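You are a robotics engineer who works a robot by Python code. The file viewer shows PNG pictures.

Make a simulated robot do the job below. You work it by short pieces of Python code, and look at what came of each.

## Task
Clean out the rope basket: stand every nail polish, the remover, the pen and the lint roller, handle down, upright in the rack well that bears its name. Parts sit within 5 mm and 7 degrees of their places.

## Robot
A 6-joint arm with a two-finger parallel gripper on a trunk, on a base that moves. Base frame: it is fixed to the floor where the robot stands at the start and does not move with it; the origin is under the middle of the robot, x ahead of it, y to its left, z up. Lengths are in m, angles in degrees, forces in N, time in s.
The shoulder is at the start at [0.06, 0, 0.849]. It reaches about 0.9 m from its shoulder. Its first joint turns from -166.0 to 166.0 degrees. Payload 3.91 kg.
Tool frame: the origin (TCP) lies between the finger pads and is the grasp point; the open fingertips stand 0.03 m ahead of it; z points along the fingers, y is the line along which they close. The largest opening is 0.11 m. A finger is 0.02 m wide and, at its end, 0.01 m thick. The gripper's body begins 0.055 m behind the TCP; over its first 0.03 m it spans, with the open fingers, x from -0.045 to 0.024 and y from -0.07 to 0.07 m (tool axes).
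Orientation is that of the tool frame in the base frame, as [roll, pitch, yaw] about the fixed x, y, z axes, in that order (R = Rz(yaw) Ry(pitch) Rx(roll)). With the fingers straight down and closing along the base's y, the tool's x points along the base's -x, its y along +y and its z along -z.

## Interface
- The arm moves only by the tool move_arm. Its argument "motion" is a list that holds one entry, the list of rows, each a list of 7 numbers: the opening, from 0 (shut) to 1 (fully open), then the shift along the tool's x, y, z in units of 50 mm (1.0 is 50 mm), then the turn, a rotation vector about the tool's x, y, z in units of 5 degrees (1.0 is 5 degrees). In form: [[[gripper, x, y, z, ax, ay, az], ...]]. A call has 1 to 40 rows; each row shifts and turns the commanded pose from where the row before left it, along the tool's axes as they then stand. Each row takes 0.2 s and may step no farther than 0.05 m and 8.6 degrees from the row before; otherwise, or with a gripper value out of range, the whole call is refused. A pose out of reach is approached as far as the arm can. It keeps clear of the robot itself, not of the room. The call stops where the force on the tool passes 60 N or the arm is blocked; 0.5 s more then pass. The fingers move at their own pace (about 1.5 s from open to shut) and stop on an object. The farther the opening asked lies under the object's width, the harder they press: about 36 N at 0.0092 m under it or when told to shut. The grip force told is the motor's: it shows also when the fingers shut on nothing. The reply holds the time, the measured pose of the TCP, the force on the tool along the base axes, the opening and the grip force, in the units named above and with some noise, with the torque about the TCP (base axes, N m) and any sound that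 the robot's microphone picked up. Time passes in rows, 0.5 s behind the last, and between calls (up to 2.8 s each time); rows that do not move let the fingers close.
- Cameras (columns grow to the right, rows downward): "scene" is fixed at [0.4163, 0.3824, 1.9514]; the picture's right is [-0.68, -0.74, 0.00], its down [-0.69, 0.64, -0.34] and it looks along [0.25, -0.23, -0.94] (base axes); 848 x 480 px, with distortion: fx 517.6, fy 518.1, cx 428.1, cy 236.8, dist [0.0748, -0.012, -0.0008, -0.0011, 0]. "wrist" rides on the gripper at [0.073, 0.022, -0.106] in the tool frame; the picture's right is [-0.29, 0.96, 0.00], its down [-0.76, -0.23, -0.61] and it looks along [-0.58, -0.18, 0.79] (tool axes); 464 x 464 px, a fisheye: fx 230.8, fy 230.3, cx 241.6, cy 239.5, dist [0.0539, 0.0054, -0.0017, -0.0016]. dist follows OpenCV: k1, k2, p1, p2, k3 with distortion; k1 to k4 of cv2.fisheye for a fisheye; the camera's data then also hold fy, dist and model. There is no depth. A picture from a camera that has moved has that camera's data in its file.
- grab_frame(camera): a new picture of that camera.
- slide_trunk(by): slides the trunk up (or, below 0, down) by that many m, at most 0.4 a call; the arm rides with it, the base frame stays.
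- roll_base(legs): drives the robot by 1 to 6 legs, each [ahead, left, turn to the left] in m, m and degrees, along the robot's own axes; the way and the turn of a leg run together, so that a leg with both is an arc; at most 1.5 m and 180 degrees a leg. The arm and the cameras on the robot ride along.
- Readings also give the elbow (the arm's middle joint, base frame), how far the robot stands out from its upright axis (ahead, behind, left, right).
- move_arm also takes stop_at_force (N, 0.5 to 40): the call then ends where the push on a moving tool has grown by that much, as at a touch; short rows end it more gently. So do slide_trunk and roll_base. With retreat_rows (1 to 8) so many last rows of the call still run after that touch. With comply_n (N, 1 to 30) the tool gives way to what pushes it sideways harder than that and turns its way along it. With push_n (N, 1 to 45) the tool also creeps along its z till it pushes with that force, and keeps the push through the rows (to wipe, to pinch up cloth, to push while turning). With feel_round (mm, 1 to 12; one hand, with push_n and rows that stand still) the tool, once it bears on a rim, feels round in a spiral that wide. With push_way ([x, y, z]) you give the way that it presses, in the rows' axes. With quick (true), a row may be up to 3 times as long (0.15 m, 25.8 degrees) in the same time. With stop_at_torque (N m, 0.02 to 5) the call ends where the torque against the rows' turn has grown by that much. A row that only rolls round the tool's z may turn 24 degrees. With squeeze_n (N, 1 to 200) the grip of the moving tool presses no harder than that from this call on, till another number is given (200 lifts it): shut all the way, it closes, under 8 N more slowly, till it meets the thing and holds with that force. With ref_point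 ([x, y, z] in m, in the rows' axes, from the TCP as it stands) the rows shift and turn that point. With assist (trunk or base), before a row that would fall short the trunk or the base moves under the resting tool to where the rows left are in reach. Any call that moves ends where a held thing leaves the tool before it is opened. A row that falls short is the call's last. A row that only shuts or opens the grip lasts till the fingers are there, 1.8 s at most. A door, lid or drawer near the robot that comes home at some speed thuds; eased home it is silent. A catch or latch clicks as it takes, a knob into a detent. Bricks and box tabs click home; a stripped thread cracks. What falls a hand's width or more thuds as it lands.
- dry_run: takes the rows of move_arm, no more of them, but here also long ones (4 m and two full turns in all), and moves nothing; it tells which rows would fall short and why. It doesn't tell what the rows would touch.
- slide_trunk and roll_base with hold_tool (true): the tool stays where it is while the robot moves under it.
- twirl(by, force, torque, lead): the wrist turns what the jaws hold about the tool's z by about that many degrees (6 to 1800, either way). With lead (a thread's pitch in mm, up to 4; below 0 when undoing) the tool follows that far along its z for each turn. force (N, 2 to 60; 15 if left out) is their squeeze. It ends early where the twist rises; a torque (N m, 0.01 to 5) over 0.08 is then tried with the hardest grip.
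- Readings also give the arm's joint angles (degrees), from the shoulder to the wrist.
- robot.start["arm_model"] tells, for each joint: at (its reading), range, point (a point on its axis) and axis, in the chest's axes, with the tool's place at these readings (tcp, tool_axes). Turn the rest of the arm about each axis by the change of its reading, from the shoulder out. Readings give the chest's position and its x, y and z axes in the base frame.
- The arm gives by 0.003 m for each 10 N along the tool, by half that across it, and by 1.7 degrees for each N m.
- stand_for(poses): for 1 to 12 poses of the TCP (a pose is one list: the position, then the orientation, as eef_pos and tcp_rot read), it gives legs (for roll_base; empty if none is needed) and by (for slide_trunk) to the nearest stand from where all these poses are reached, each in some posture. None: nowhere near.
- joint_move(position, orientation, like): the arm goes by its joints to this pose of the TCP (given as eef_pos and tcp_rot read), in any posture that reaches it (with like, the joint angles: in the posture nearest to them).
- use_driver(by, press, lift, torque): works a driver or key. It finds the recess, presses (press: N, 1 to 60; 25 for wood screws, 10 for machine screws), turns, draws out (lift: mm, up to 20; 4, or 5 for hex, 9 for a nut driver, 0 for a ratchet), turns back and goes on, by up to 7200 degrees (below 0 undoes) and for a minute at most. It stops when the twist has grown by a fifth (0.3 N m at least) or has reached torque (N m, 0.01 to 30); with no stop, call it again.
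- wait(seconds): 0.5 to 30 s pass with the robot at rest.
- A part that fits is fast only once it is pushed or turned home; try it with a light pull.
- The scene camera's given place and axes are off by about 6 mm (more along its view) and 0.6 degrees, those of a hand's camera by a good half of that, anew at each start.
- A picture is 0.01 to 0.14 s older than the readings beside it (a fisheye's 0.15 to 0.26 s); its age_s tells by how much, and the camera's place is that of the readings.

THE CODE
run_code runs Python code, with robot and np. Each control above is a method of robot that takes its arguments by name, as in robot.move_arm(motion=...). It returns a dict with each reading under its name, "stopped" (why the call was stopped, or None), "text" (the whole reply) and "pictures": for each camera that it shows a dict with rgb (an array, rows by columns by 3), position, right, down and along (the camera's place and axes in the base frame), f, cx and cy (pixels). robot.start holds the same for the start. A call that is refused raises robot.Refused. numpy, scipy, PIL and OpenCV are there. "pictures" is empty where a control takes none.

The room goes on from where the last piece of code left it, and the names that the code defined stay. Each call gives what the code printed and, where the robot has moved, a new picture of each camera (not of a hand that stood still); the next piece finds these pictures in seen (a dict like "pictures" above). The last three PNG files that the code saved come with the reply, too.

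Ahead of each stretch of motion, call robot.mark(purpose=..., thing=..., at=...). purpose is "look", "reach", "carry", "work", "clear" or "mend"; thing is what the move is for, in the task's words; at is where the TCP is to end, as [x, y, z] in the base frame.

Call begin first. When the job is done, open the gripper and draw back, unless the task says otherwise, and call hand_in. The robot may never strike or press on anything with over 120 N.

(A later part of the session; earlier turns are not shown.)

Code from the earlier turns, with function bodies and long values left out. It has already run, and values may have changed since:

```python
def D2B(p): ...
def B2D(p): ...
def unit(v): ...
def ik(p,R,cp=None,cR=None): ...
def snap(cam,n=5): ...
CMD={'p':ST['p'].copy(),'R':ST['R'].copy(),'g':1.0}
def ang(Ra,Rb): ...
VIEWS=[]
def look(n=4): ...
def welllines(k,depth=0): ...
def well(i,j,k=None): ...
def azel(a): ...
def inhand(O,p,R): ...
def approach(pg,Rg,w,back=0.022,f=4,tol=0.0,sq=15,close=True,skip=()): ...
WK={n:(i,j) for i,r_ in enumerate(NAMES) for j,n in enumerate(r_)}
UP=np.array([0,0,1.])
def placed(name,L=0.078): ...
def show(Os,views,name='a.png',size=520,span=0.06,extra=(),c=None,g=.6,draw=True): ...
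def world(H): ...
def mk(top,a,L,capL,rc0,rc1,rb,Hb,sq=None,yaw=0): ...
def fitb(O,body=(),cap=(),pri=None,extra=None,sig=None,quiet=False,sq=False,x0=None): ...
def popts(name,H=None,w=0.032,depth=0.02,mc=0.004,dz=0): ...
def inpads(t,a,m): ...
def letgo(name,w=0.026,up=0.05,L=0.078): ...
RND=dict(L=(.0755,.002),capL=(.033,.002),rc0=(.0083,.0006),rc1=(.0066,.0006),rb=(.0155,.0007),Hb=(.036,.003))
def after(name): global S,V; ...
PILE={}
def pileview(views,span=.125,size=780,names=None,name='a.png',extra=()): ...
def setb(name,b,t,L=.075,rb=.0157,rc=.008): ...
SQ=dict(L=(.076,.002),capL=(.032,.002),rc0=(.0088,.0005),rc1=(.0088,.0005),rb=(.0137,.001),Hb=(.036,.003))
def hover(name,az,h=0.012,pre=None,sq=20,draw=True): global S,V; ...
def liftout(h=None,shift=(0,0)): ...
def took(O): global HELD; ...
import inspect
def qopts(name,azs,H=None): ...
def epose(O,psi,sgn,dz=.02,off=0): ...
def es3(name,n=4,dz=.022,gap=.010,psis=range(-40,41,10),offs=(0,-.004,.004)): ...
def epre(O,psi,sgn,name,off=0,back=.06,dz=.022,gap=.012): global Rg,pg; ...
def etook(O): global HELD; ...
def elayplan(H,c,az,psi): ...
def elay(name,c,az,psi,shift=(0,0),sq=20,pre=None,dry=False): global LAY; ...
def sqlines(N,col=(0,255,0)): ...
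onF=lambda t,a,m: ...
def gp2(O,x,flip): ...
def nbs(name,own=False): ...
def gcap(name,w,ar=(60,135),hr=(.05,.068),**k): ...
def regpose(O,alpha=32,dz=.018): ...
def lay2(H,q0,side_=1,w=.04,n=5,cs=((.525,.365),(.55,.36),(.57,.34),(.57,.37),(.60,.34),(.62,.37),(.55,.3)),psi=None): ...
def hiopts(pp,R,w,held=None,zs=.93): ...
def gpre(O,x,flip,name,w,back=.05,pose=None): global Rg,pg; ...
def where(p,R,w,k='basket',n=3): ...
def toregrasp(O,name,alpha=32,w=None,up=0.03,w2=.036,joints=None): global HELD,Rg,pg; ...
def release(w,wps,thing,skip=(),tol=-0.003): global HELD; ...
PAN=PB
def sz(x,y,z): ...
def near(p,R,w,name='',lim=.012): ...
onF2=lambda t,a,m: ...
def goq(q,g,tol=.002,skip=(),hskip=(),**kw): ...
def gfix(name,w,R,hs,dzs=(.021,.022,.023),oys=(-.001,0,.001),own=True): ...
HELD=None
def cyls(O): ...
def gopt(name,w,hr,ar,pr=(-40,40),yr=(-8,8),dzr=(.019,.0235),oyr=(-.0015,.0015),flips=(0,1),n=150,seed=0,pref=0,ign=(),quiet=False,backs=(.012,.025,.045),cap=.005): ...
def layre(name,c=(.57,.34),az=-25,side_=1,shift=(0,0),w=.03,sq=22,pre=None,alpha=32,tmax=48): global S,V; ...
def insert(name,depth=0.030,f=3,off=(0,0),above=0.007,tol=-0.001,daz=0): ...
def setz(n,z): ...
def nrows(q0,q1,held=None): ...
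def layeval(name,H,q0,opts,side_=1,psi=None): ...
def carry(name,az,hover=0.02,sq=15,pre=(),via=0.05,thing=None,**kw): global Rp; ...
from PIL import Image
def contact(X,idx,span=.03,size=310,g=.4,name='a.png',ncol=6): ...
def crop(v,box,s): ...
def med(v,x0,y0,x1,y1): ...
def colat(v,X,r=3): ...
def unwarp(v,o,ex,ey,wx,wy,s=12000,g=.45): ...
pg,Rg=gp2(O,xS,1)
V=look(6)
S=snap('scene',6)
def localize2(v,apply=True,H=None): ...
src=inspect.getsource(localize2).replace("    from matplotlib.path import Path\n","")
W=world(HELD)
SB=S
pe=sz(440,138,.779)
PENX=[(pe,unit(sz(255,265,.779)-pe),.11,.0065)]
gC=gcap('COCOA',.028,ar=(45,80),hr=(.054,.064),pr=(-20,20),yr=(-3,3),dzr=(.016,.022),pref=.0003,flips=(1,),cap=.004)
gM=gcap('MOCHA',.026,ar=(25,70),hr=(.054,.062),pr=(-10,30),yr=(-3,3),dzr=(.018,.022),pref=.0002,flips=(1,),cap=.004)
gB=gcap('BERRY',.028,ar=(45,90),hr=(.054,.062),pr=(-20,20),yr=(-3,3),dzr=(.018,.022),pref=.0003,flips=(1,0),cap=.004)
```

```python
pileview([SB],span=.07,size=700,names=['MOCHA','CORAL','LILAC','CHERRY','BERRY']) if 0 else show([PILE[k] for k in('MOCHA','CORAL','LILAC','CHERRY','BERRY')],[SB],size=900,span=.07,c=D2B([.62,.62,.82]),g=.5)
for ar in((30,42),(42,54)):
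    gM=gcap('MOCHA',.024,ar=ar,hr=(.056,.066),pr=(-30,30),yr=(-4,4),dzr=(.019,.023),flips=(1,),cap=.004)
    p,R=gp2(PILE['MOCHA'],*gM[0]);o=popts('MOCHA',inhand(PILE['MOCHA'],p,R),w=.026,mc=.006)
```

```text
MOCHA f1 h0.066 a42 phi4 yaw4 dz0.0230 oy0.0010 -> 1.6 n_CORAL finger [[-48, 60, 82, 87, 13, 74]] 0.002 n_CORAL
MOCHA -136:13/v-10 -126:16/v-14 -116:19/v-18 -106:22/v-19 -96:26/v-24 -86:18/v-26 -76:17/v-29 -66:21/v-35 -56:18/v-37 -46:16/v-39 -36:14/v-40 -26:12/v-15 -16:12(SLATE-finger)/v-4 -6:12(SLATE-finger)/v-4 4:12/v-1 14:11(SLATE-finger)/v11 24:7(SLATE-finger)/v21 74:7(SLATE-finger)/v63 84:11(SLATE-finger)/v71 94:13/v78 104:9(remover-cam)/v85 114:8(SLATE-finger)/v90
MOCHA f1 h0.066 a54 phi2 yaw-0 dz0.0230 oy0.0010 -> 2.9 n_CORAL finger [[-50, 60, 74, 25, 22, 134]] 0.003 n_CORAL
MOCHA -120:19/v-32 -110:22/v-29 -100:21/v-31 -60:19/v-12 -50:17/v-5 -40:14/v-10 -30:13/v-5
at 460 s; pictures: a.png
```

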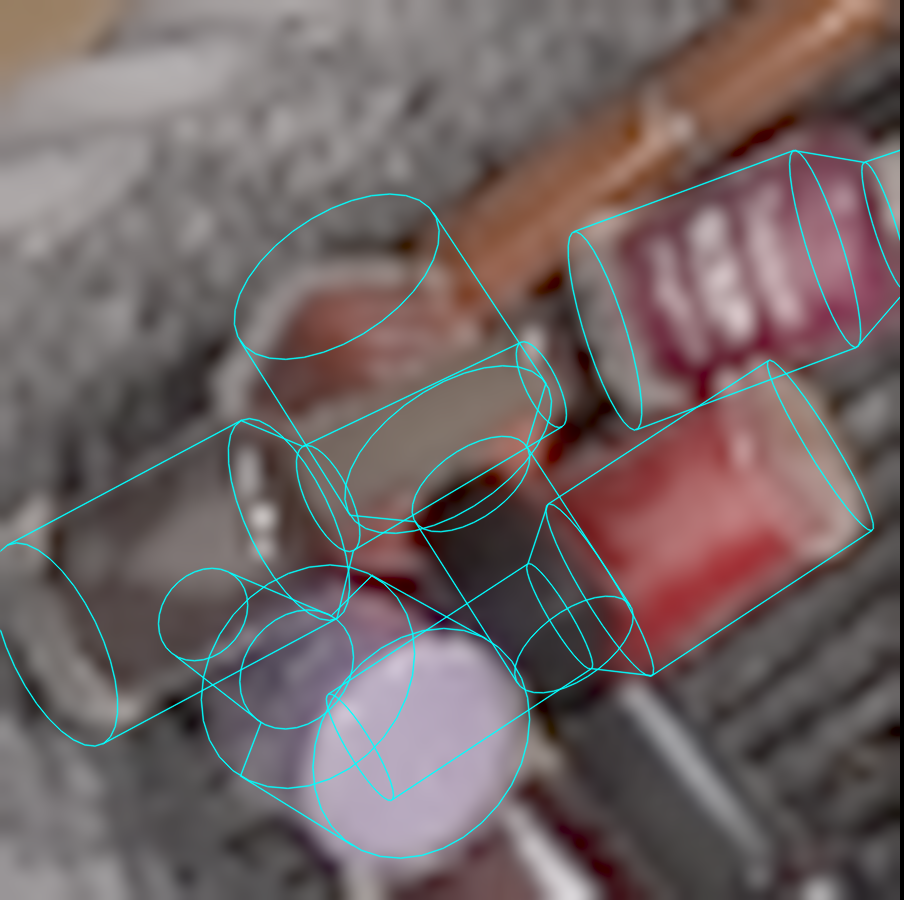

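```python
O=PILE['MOCHA'];xM=np.array([.064,53,0,0,.022,0])
letgo('SLATE',w=.026,L=.074)
r=gpre(O,xM,1,'MOCHA nail polish',.028,back=.045)
V=look(6);S=snap('scene',6);show([O],[V,SB],size=800,span=.06,c=pg+Rg[:,2]*.035,draw=False,g=.45)
```

```text
rows 5 clear 0.0188 INK finger row 1
t462 D[ 0.8728 -0.0457  0.9712] err[-0.8 -0.1  2.5] w0.0263 gf0 F[-0.1, 0.8, 0.1] T[0.02, 0.03, -0.01] q[ 10  47  76 -38  50  92]
  via [0.6167 0.5835 0.93  ] (0.018789718862838152, 'basket', 'finger')
  rows 20 clear 0.0187 basket finger row 20 jmargin 39
t467 D[0.6179 0.5847 0.8952] err[ 1.4  1.1 -0.7] w0.0275 gf0 F[0.7, 0.3, -0.4] T[0.02, 0.02, 0.03] q[-48  54  78  29  24 130]
at 467 s; pictures: scene, wrist, a.png
```

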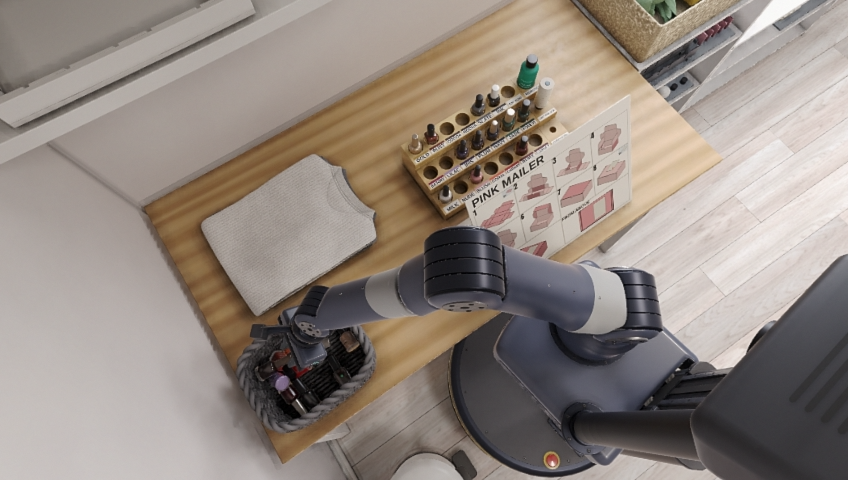

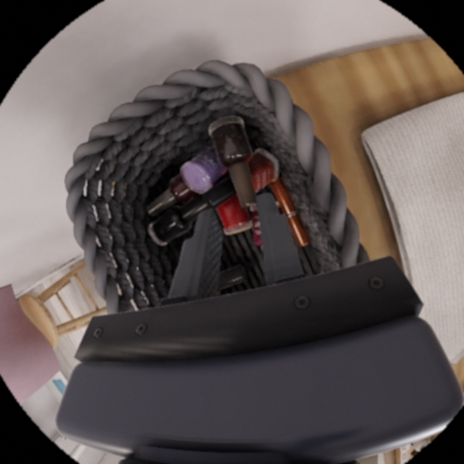

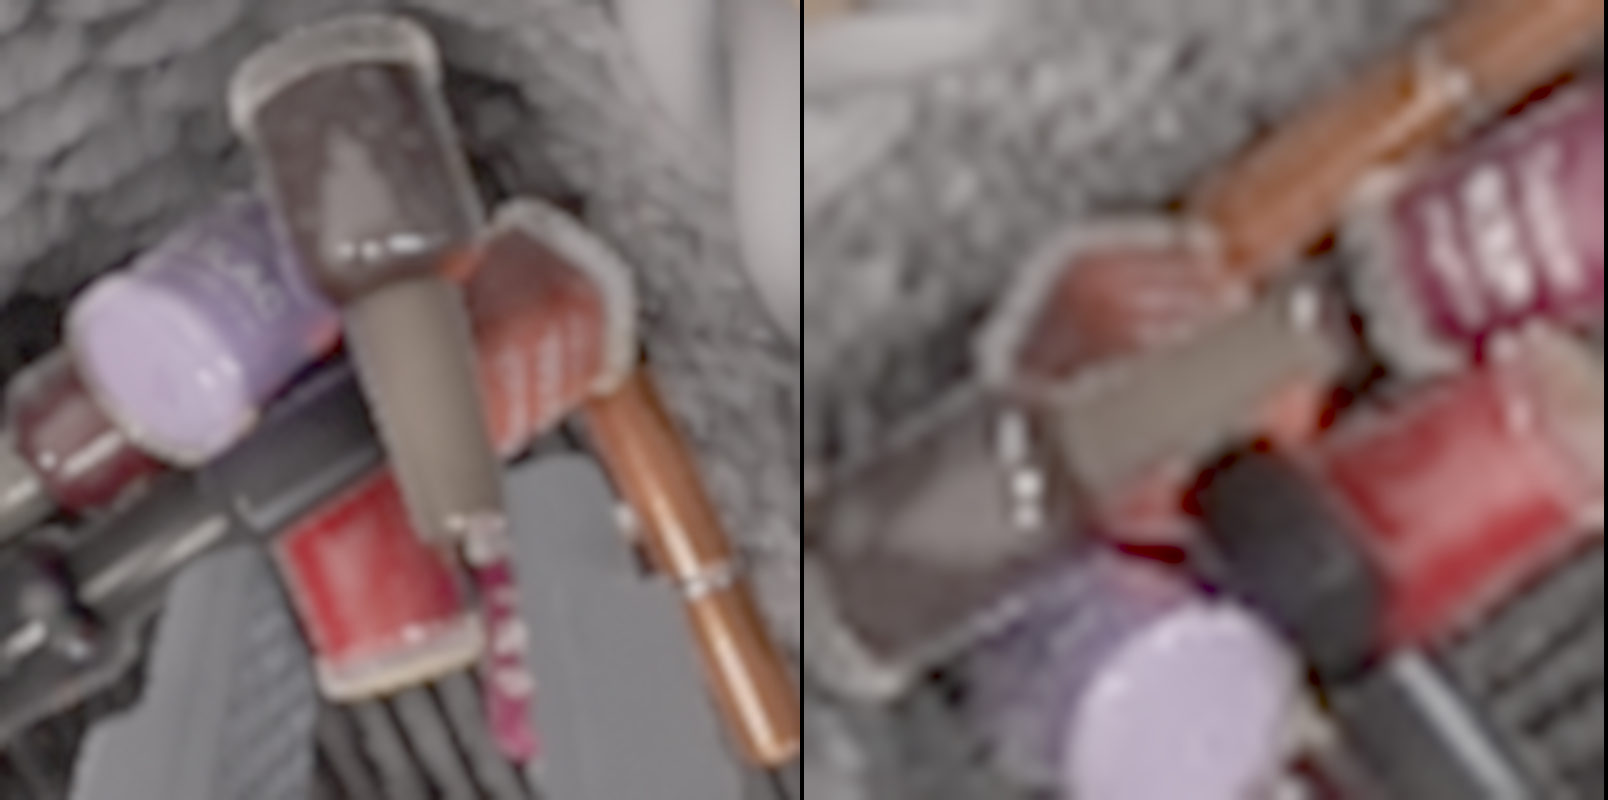

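```python
O=fitb(O,body=[(230,100),(290,42),(380,14),(438,50),(475,215),(295,255),(900,425),(880,697),(1000,630)],cap=[(350,335),(420,535),(465,540),(503,510),(465,310),(1060,400),(1270,292),(1330,330),(1280,392),(1110,495)],pri=RND);PILE['MOCHA']=O
PILE['CORAL']=fitb(PILE['CORAL'],body=[(520,200),(580,225),(632,285),(630,370),(500,455),(980,350),(1040,255),(1120,218),(1190,225)],cap=[(210,460),(330,372),(260,535),(370,470),(205,500),(1210,545),(1320,670),(1385,610),(1310,475),(1365,675)],pri=dict(SQ,L=(.074,.0007)),sq=True,x0=unit(D2B([0,.7,.7])),sig=(.004,.3))
show([O,PILE['CORAL']],[V,SB],size=800,span=.06,c=pg+Rg[:,2]*.035,g=.45,extra=sqlines(PILE['CORAL']))
gM=gcap('MOCHA',.024,ar=(48,55),hr=(.056,.066),pr=(-12,12),yr=(-3,3),dzr=(.019,.023),flips=(1,),cap=.004)
```

```text
top [0.6235 0.6008 0.8365] base [0.6321 0.6745 0.8178] +- [0.6 0.8 2.8] az/el [-97.  14.] {'L': np.float64(76.5), 'capL': np.float64(36.1), 'rc0': np.float64(8.5), 'rc1': np.float64(6.2), 'rb': np.float64(15.3), 'Hb': np.float64(36.0)} res [ 2.8 -1.8  0.4  1.1 -2.3 -3.5  0.4  1.2 -0.1  0.1 -0.1  1.4 -0.2  0.7  0.4 -1.  -2.4 -0.4  0.2]
  top [0.5871 0.6195 0.8187] base [0.6547 0.6324 0.7916] +- [0.6 0.6 2.7] az/el [-169.   21.] {'L': np.float64(74.0), 'capL': np.float64(32.1), 'rc0': np.float64(8.4), 'rc1': np.float64(7.8), 'rb': np.float64(13.9), 'Hb': np.float64(36.0)} res [-0.8 -0.2 -0.1  0.3  0.7  1.5  0.2 -0.4 -1.9 -2.1 -0.  -0.2  0.4 -0.2  0.3 -0.3 -3.5 -1.8  1.4]
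MOCHA f1 h0.066 a52 phi10 yaw-0 dz0.0190 oy-0.0000 -> 4.1 n_CORAL finger [[-52, 61, 74, 5, 20, 148]] 0.004 n_CORAL
at 467 s; pictures: a.png
```

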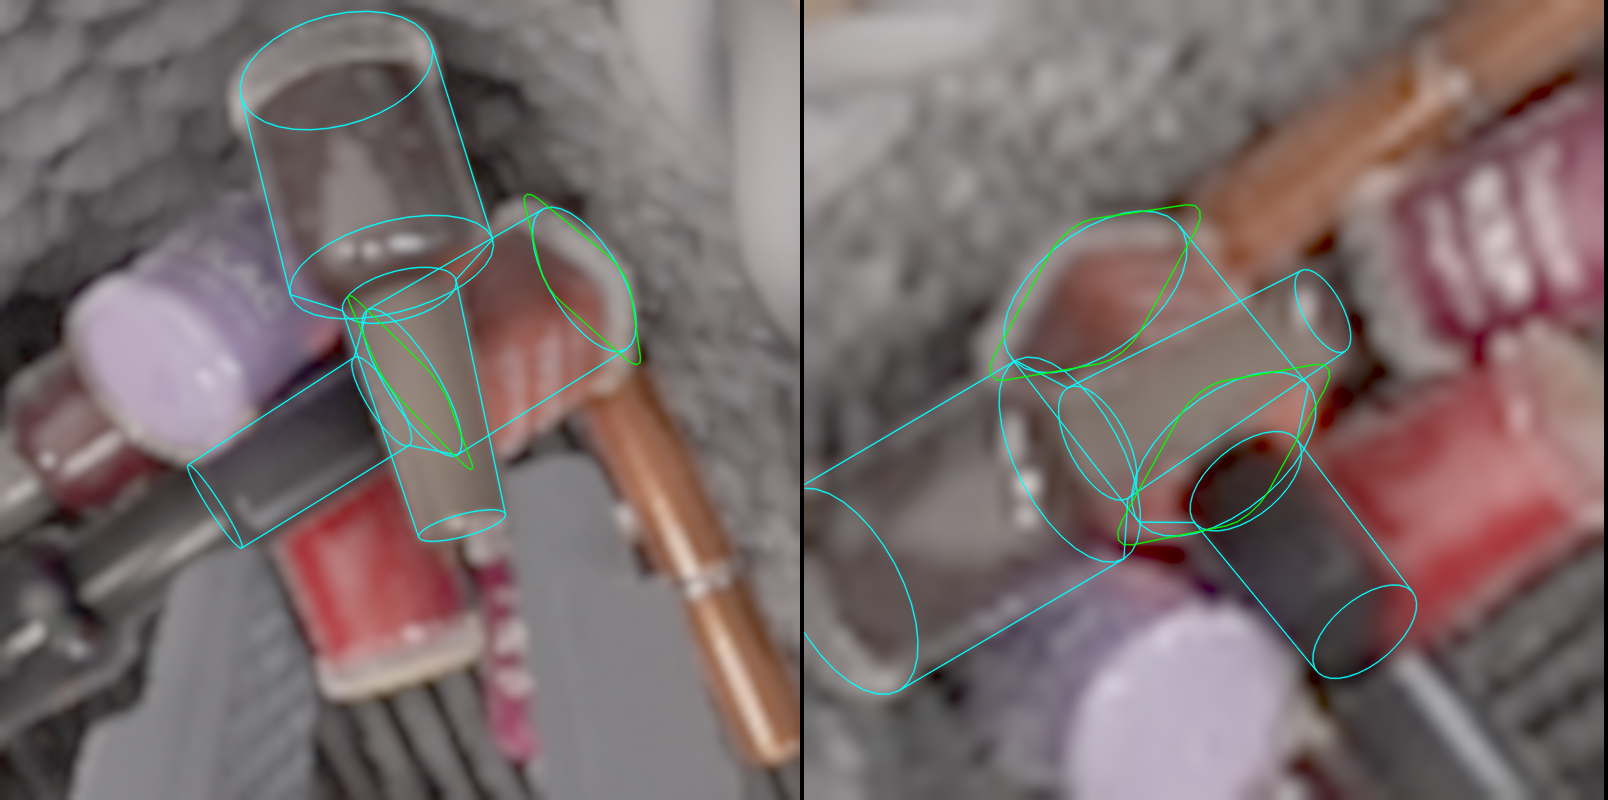

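```python
t=D2B([.6232,.6012,.8375]);O=mk(t,unit(t-D2B([.6315,.675,.822])),.0755,.034,.0083,.0064,.015,.036);PILE['MOCHA']=O
pg,Rg=gp2(O,np.array([.0635,51,4,0,.021,0]),1);near(pg,Rg,.025,'MOCHA',.006);print(ang(Rg,CMD['R']))
r=approach(pg,Rg,.025,tol=-.002,sq=22)
print(took(O),HELD['b'],HELD['a'])
V=look(6);S=snap('scene',6);show([world(HELD)],[V,S],size=700,span=.05,g=.45)
```

```text
basket -0.0012 body [-0.037  0.047 -0.063  0.008] [0.6603 0.5377 0.8959]
4.526213756070362
  rows 9 clear -0.0012 basket body row 9 jmargin 40
t470 D[0.6237 0.6058 0.8545] err[1.7 2.1 0.8] w0.0253 gf0 F[0.0, -0.1, -0.1] T[-0.01, -0.03, -0.04] q[-50  61  73  25  22 132]
  left to go -0.0002
t471 D[0.6232 0.6051 0.8546] err[0.5 0.8 0.6] w0.0133 gf21 F[0.0, -0.4, -0.1] T[-0.01, -0.01, -0.02] q[-50  61  74  24  21 132] mean force: [0.73, 0.14, 0.12]
True [0.0481 0.     0.0608] [-0.7774  0.     -0.629 ]
at 471 s; pictures: scene, wrist, a.png
```

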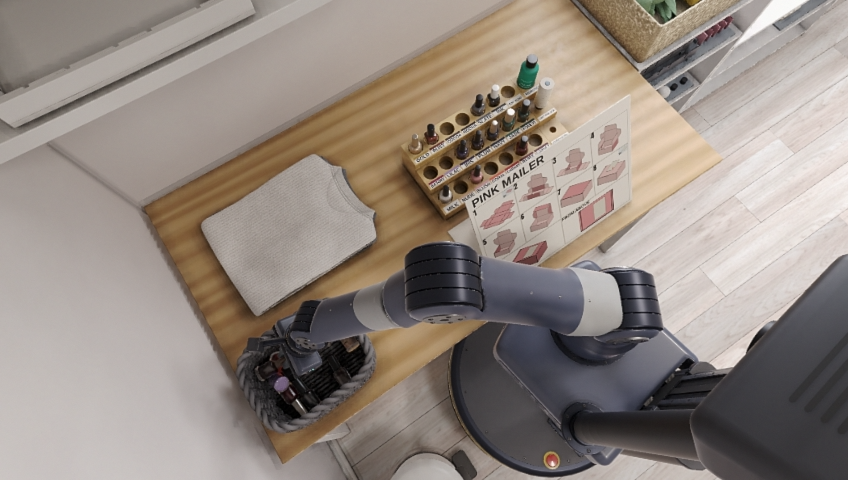

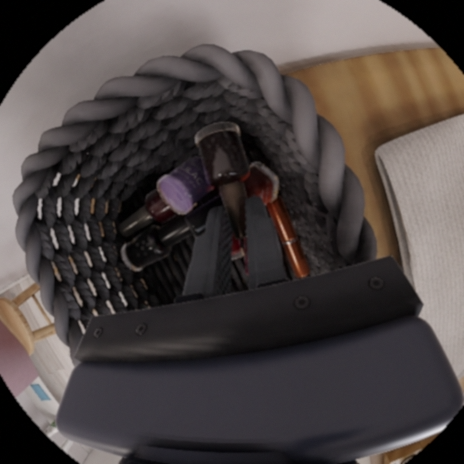

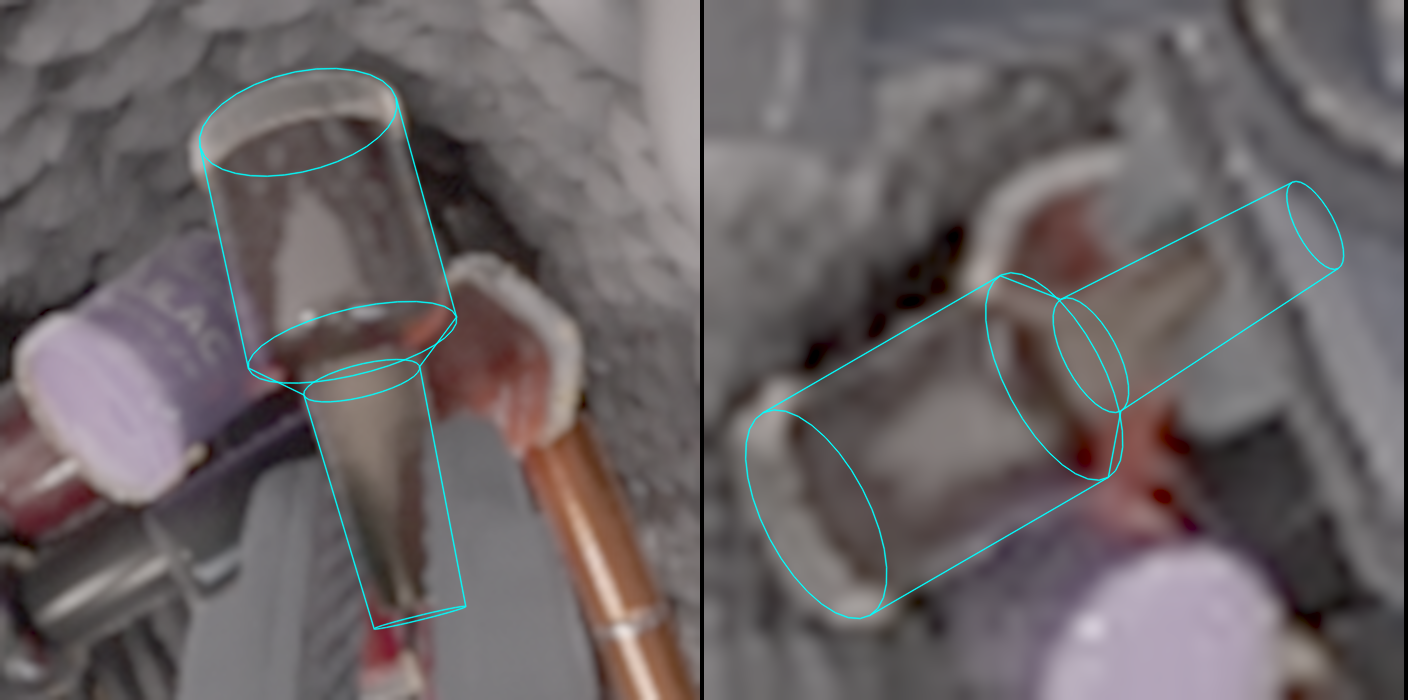

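```python
PILE.pop('MOCHA');o=popts('MOCHA',w=.022);qopts('MOCHA',[-125,-110,-60,-45,-30])
```

```text
MOCHA -130:16/v-33 -120:18/v-32 -110:21/v-32 -100:19/v-37 -60:18/v-17 -50:16/v-10 -40:14/v-16 -30:13/v-7 -20:8(card-arm)/v-1 20:6(card-arm)/v17 30:5(SLATE-finger)/v27
-125 [  4.  81.  30. -38. 104. 132.] m11 0.0164 SLATE finger 0.0303 SLATE finger
-110 [  1.  74.  45. -44.  90. 129.] m25 0.0209 RUST body 0.0343 SLATE finger
-60 [  1.  57.  85. -78.  47. 129.] m43 0.0179 SLATE finger 0.0315 SLATE finger
-45 [  4.  53.  94. -98.  36. 136.] m36 0.0135 SLATE finger 0.0278 SLATE finger
-30 [   9.   51.   99. -127.   28.  150.] m22 0.0106 SLATE finger 0.0247 SLATE finger
at 471 s; pictures: none, as the robot has not moved
```

```python
r=hover('MOCHA',-45,pre=liftout(None,(-.012,-.02)),draw=False,sq=22)
```

```text
rows 24 clear 0.0120 rack held row 24 jmargin 34
t477 D[ 0.87   -0.012   0.9335] err[ 0.5 -1.3 -0.8] w0.0133 gf21 F[-0.1, -0.7, 0.0] T[0.0, 0.0, -0.01] q[  4  49  94 -93  36 130]
  localize: only 1 wells
at 477 s; pictures: scene, wrist, a.png
```

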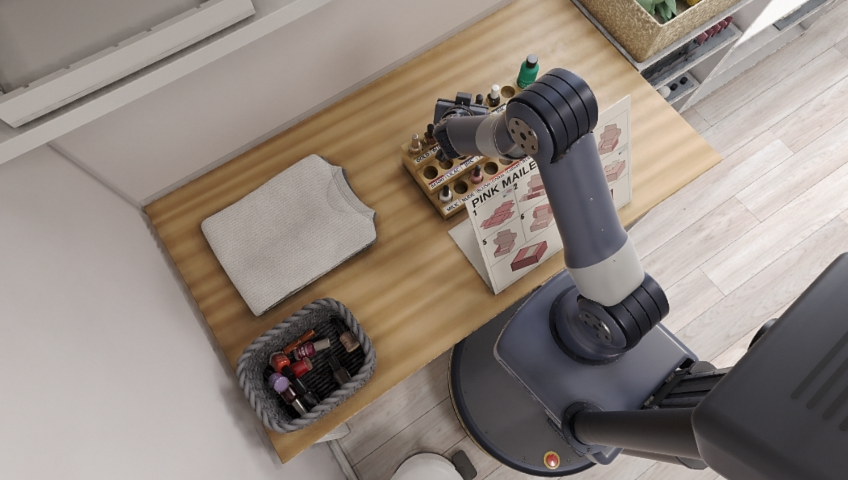

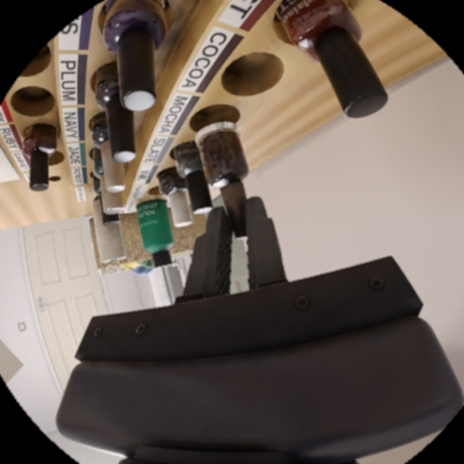

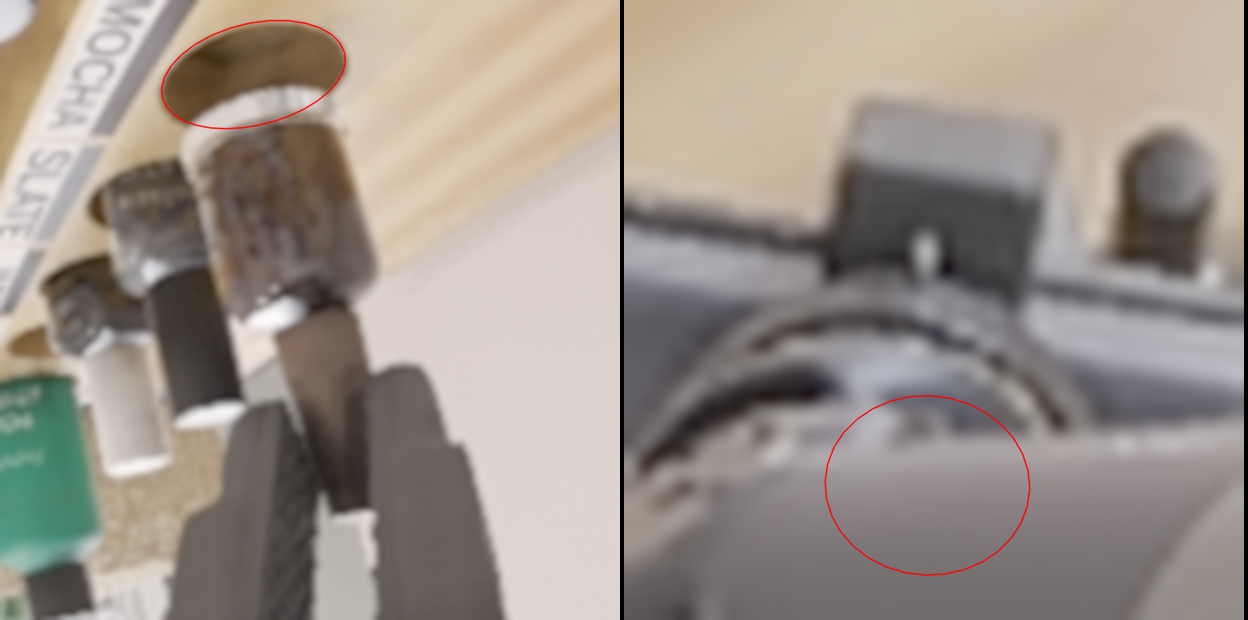

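```python
V=look(12);localize2(V);W=world(HELD);show([W],[V],size=1000,span=.045,draw=False,g=.7);show([W],[V],size=1000,span=.045,name='b.png',g=.7)
```

```text
localize2 2 wells 66 pts shift [ 0.7 -0.4 -1.5] [-0.04  0.04 -0.22] med 0.16
at 477 s; pictures: a.png, b.png
```

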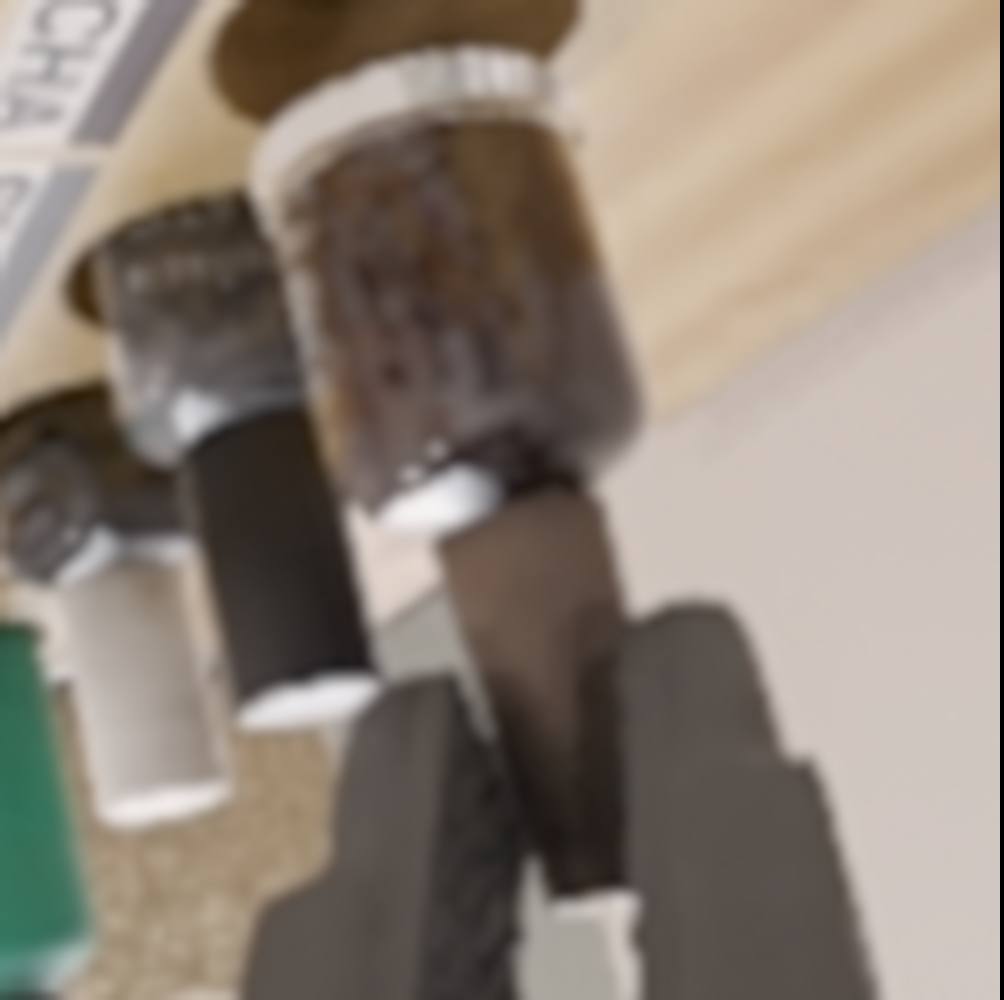

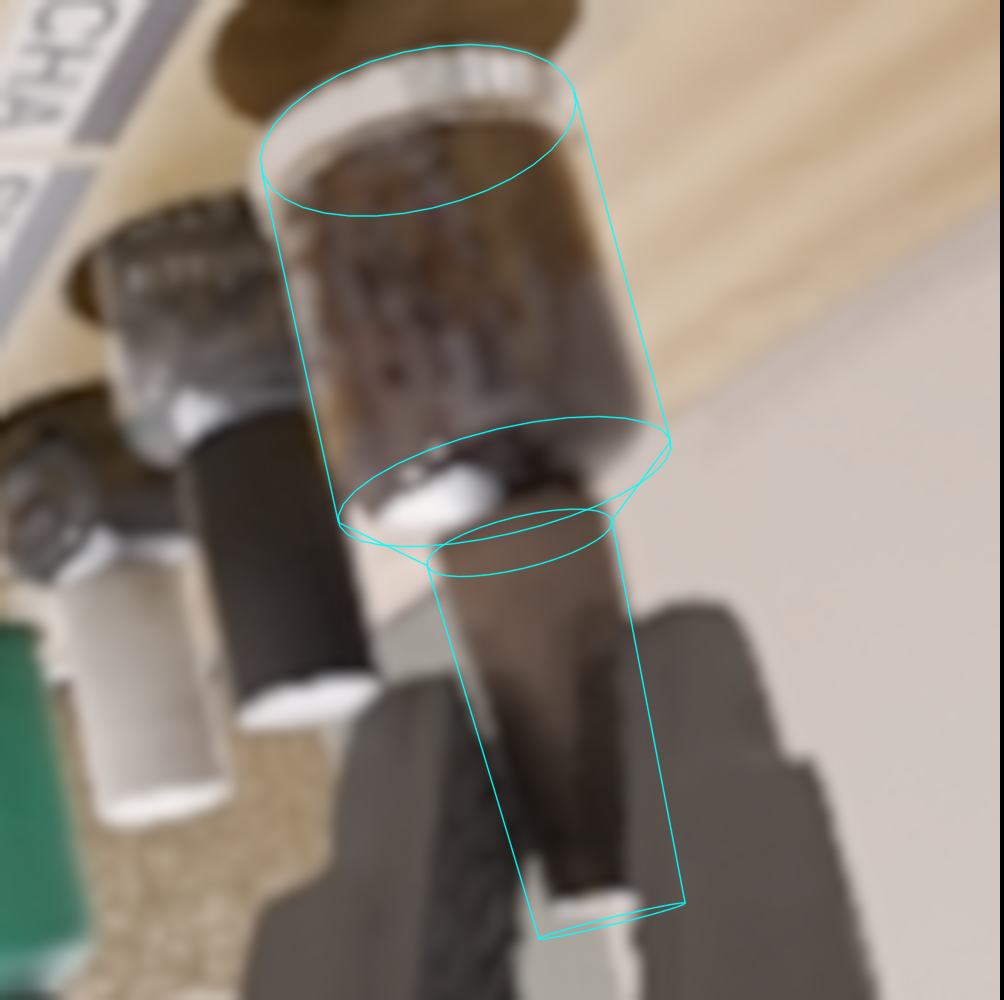

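```python
for rb,L in((.0153,.0745),(.0149,.0745),(.0157,.0745)):
    N=fitb(W,body=[(251,175),(275,120),(350,72),(450,46),(530,55),(578,105)],cap=[(440,555),(475,665),(545,880),(580,925),(620,915),(603,505),(628,605)],pri=dict(L=(L,.0004),capL=(.034,.001),rc0=(.008,.0003),rc1=(.0063,.0003),rb=(rb,.0002),Hb=(.034,.001)),extra=inpads,sig=(.003,.08))
    print(B2D(N['b']-W['b']),B2D(N['b']+N['a']*L-W['b']-W['a']*.0755))
# same silhouette test on two round bottles whose in-hand pose is known
for i,nm in((63,'NAVY'),(74,'BLUSH')): print(i,B2D(VIEWS[i]['tp']))
Image.fromarray(np.hstack([crop(v,(185,110,285,265),5) for v in(VIEWS[63],VIEWS[74],V)])*1).save('a.png')
```

```text
top [ 0.8847 -0.0251  0.9316] base [ 0.8803 -0.0222  0.8572] +- [0.8 1.  0.5] az/el [-33.  86.] {'L': np.float64(74.6), 'capL': np.float64(34.5), 'rc0': np.float64(7.8), 'rc1': np.float64(6.1), 'rb': np.float64(15.3), 'Hb': np.float64(34.0)} res [ 0.   0.1  0.   0.2 -0.2 -0.2 -0.2 -0.7 -0.7  0.2  0.2  0.4 -0.5]
[-0.0019  0.0018  0.0005] [ 0.0024 -0.0011 -0.0007]
  top [ 0.8848 -0.0252  0.9316] base [ 0.8798 -0.0215  0.8573] +- [0.8 1.1 0.5] az/el [-37.  85.] {'L': np.float64(74.5), 'capL': np.float64(34.5), 'rc0': np.float64(7.8), 'rc1': np.float64(6.1), 'rb': np.float64(15.0), 'Hb': np.float64(34.0)} res [ 0.5  0.1 -0.   0.1 -0.2  0.3 -0.2 -0.7 -0.7  0.1  0.1  0.4 -0.5]
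[-0.0024  0.0025  0.0006] [ 0.0025 -0.0012 -0.0006]
  top [ 0.8841 -0.0244  0.9316] base [ 0.8811 -0.0233  0.8571] +- [0.9 1.3 0.6] az/el [-19.  88.] {'L': np.float64(74.6), 'capL': np.float64(34.5), 'rc0': np.float64(7.8), 'rc1': np.float64(6.1), 'rb': np.float64(15.7), 'Hb': np.float64(34.0)} res [-0.3  0.2  0.1  0.3 -0.1 -0.6 -0.2 -0.7 -0.8  0.3  0.3  0.4 -0.4]
[-0.0011  0.0007  0.0003] [ 0.0019 -0.0003 -0.0007]
63 [ 0.8267 -0.063   0.9057]
74 [0.7601 0.0327 0.8779]
at 477 s; pictures: a.png
```

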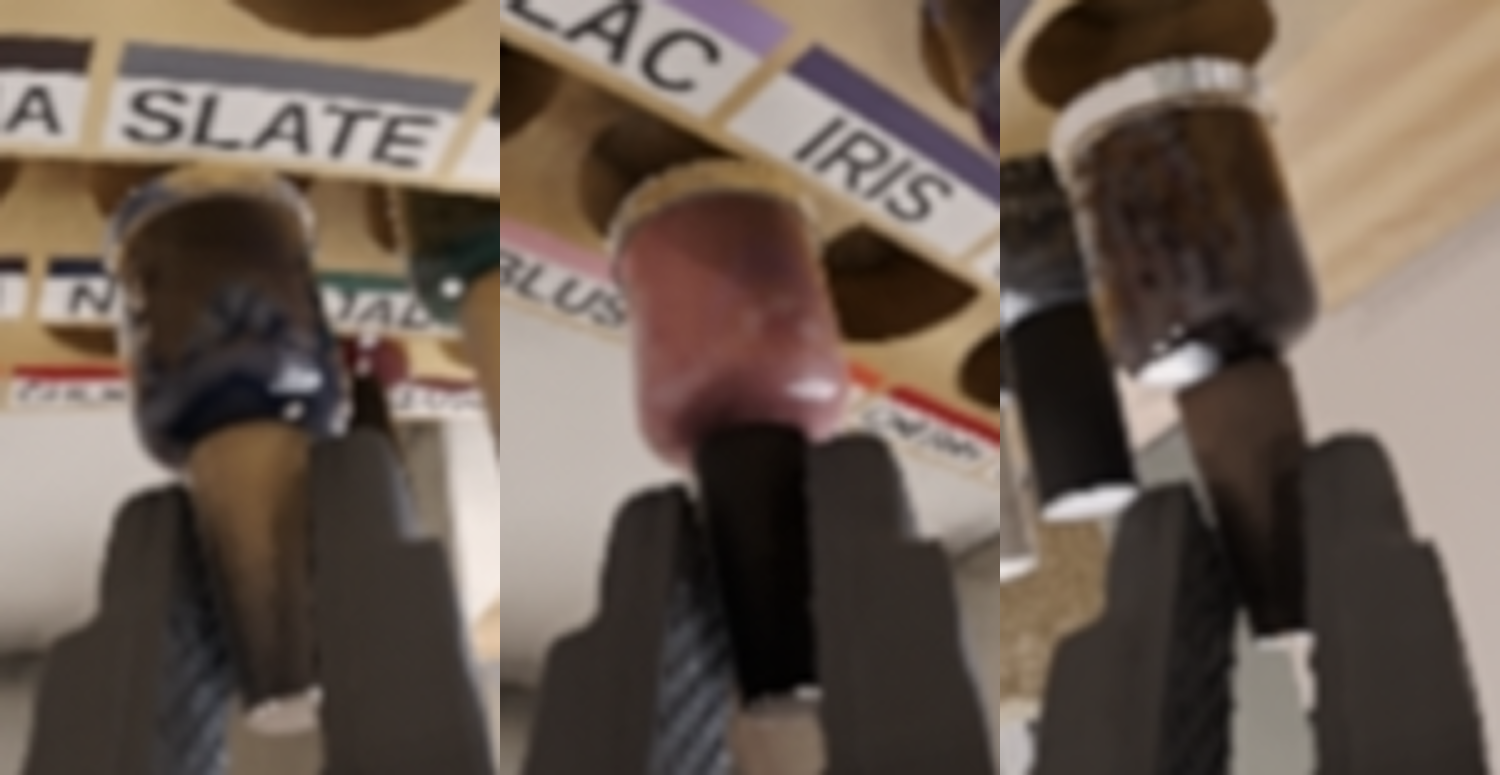

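```python
bN=W['b']+D2B([-.0017,.0017,.0005]);tN=W['b']+W['a']*.0755+D2B([.0018,-.001,-.0007]);N=mk(tN,unit(tN-bN),np.linalg.norm(tN-bN),.034,.008,.0063,.0153,.034)
HELD=inhand(N,CMD['p'],CMD['R']);print(HELD['b'],HELD['a'])
d=insert('MOCHA',tol=-.004,depth=.027);after('MOCHA');SB=S;PB=[PAN[0]]
```

```text
[ 0.0493 -0.      0.0586] [-0.813   0.0079 -0.5822]
  rows 10 clear 0.0124 SLATE held row 2 jmargin 28
t479 D[ 0.8665 -0.0076  0.9037] err[ -3.2   4.8 -28.7] w0.0130 gf20 F[-0.9, -0.2, -1.3] T[0.04, 0.0, 0.01] q[   3   54   95 -103   40  142] STOP: stopped in row 9: the force on the tool changed by as much as was asked; the commanded pose now lies on the row's line, as far along as the tool got
  base rel. well [-0.0012  0.0024 -0.0171]
at 479 s; pictures: scene, wrist, a.png
```

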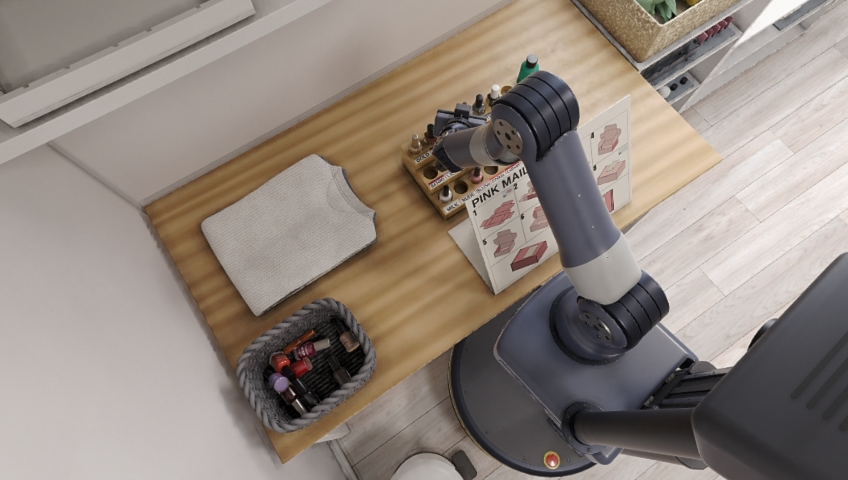

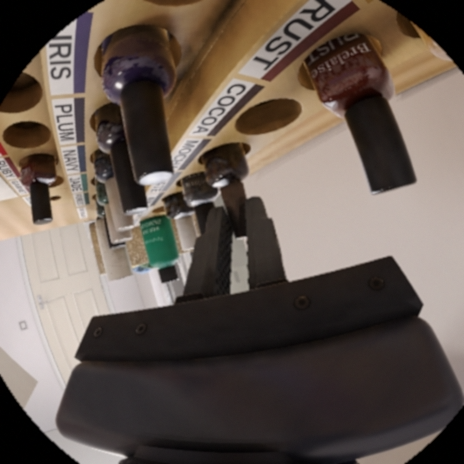

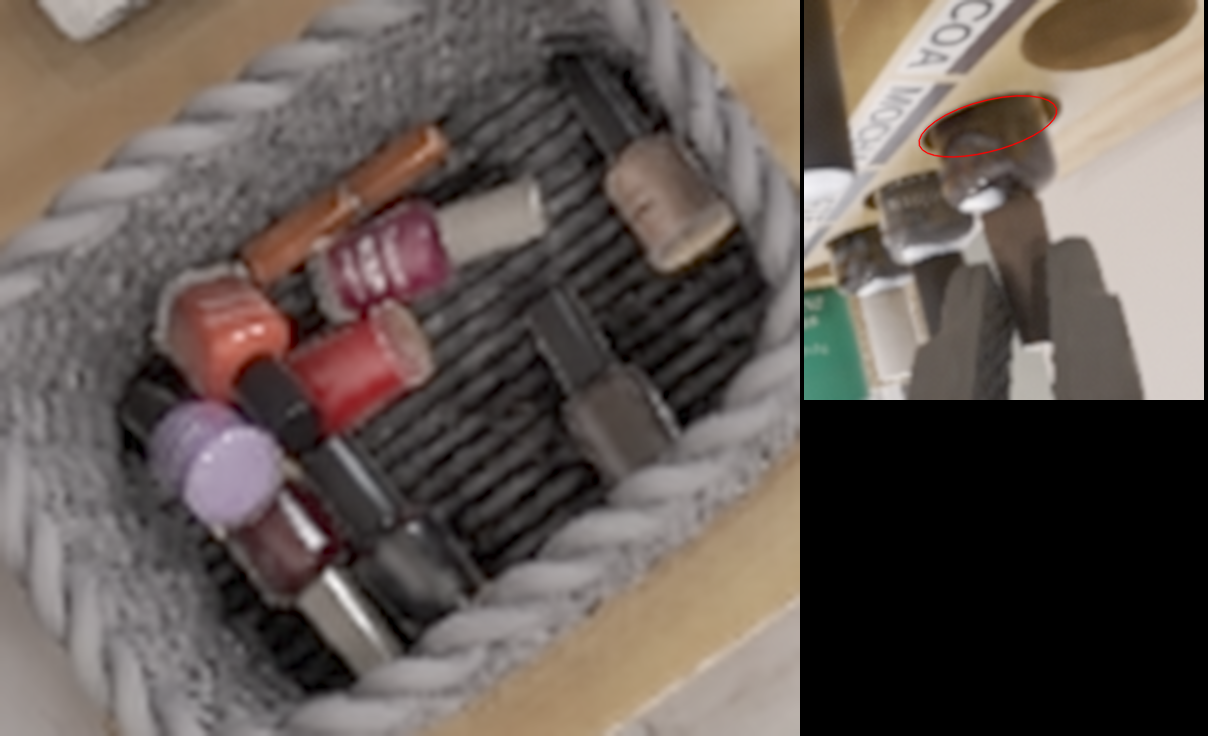

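```python
placed('MOCHA',.0745);O=PILE['BERRY']
for pr in((-8,4),(4,12),(12,22)):
    gB=gcap('BERRY',.028,ar=(60,90),hr=(.053,.06),pr=pr,yr=(-5,5),dzr=(.017,.022),pref=.0003,flips=(1,),cap=.003)
    p,R=gp2(O,*gB[0]);Ht=inhand(O,p,R);popts('BERRY',Ht,w=.026,mc=.002)
qopts('BERRY',[-110,-100,-90,-60,-50,-40,-30],Ht)
```

```text
BERRY f1 h0.053 a76 phi4 yaw-5 dz0.0196 oy-0.0015 -> -3.8 basket body [[-50, 63, 76, 1, 27, 156]] -0.004 basket
BERRY -55:5(rack-finger)/v-16 -45:6(rack-finger)/v-16
BERRY f1 h0.053 a77 phi9 yaw-5 dz0.0202 oy-0.0012 -> 2.4 basket body [[-52, 63, 76, -11, 26, 168]] 0.002 basket
BERRY -55:5(rack-finger)/v-16 -45:6(rack-finger)/v-16
BERRY f1 h0.053 a73 phi16 yaw0 dz0.0177 oy-0.0001 -> 3.1 basket body [[-55, 63, 80, -35, 20, -164]] 0.004 basket
BERRY -50:3(rack-finger)/v-14 -40:4(rack-finger)/v-12
-110 [-15.  87.  39. -48. 112. 141.] m3 0.0010 rack finger 0.0227 GOLD finger
-100 [-18.  83.  49. -53. 103. 142.] m12 0.0014 rack finger 0.0257 GOLD finger
-90 [-20.  79.  58. -58.  95. 143.] m20 0.0010 rack finger 0.0262 GOLD finger
-60 [-23.  71.  84. -82.  75. 154.] m18 0.0007 rack finger 0.0259 GOLD finger
-50 [-22.  69.  91. -93.  71. 160.] m12 0.0018 rack finger 0.0236 card body
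-40 [ -21.   68.   98. -106.   69.  167.] m5 0.0034 rack finger 0.0134 card body
-30 [-18.  68. 104.  59. -69.  -7.] m46 -0.0038 card flange -0.0038 card flange
at 479 s; pictures: none, as the robot has not moved
```

```python
xB=np.array([.054,78,9,-6,.02,0]);p,R=gp2(O,xB,1);print([np.round(q) for pp in(p,p-R[:,2]*.04,p+UP*.12) for q in ik(pp,R) if q[4]>0])
letgo('MOCHA',w=.022,L=.0745)
r=gpre(O,xB,1,'BERRY nail polish',.03,back=.04)
V=look(6);S=snap('scene',6);show([O],[V,SB],size=800,span=.06,draw=False,g=.45)
```

```text
[array([-52.,  63.,  76., -12.,  27., 167.]), array([-53.,  58.,  79., -11.,  30., 167.]), array([-52.,  49.,  77.,  -8.,  40., 163.])]
  rows 5 clear 0.0188 SLATE finger row 1
t481 D[0.8503 0.0062 0.9693] err[-1.8 -0.2  1. ] w0.0222 gf0 F[0.1, -0.2, 0.5] T[-0.01, -0.01, 0.0] q[  0  44  99 -93  40 132]
  via [0.6082 0.5384 0.93  ] (0.02249671443124828, 'basket', 'finger')
  rows 20 clear 0.0133 basket body row 20 jmargin 5
t486 D[0.6088 0.5374 0.845 ] err[ 0.4 -1.1  0.5] w0.0299 gf0 F[0.3, 0.4, -0.2] T[0.04, 0.03, -0.02] q[-53  58  79 -11  29 167]
at 485 s; pictures: scene, wrist, a.png
```

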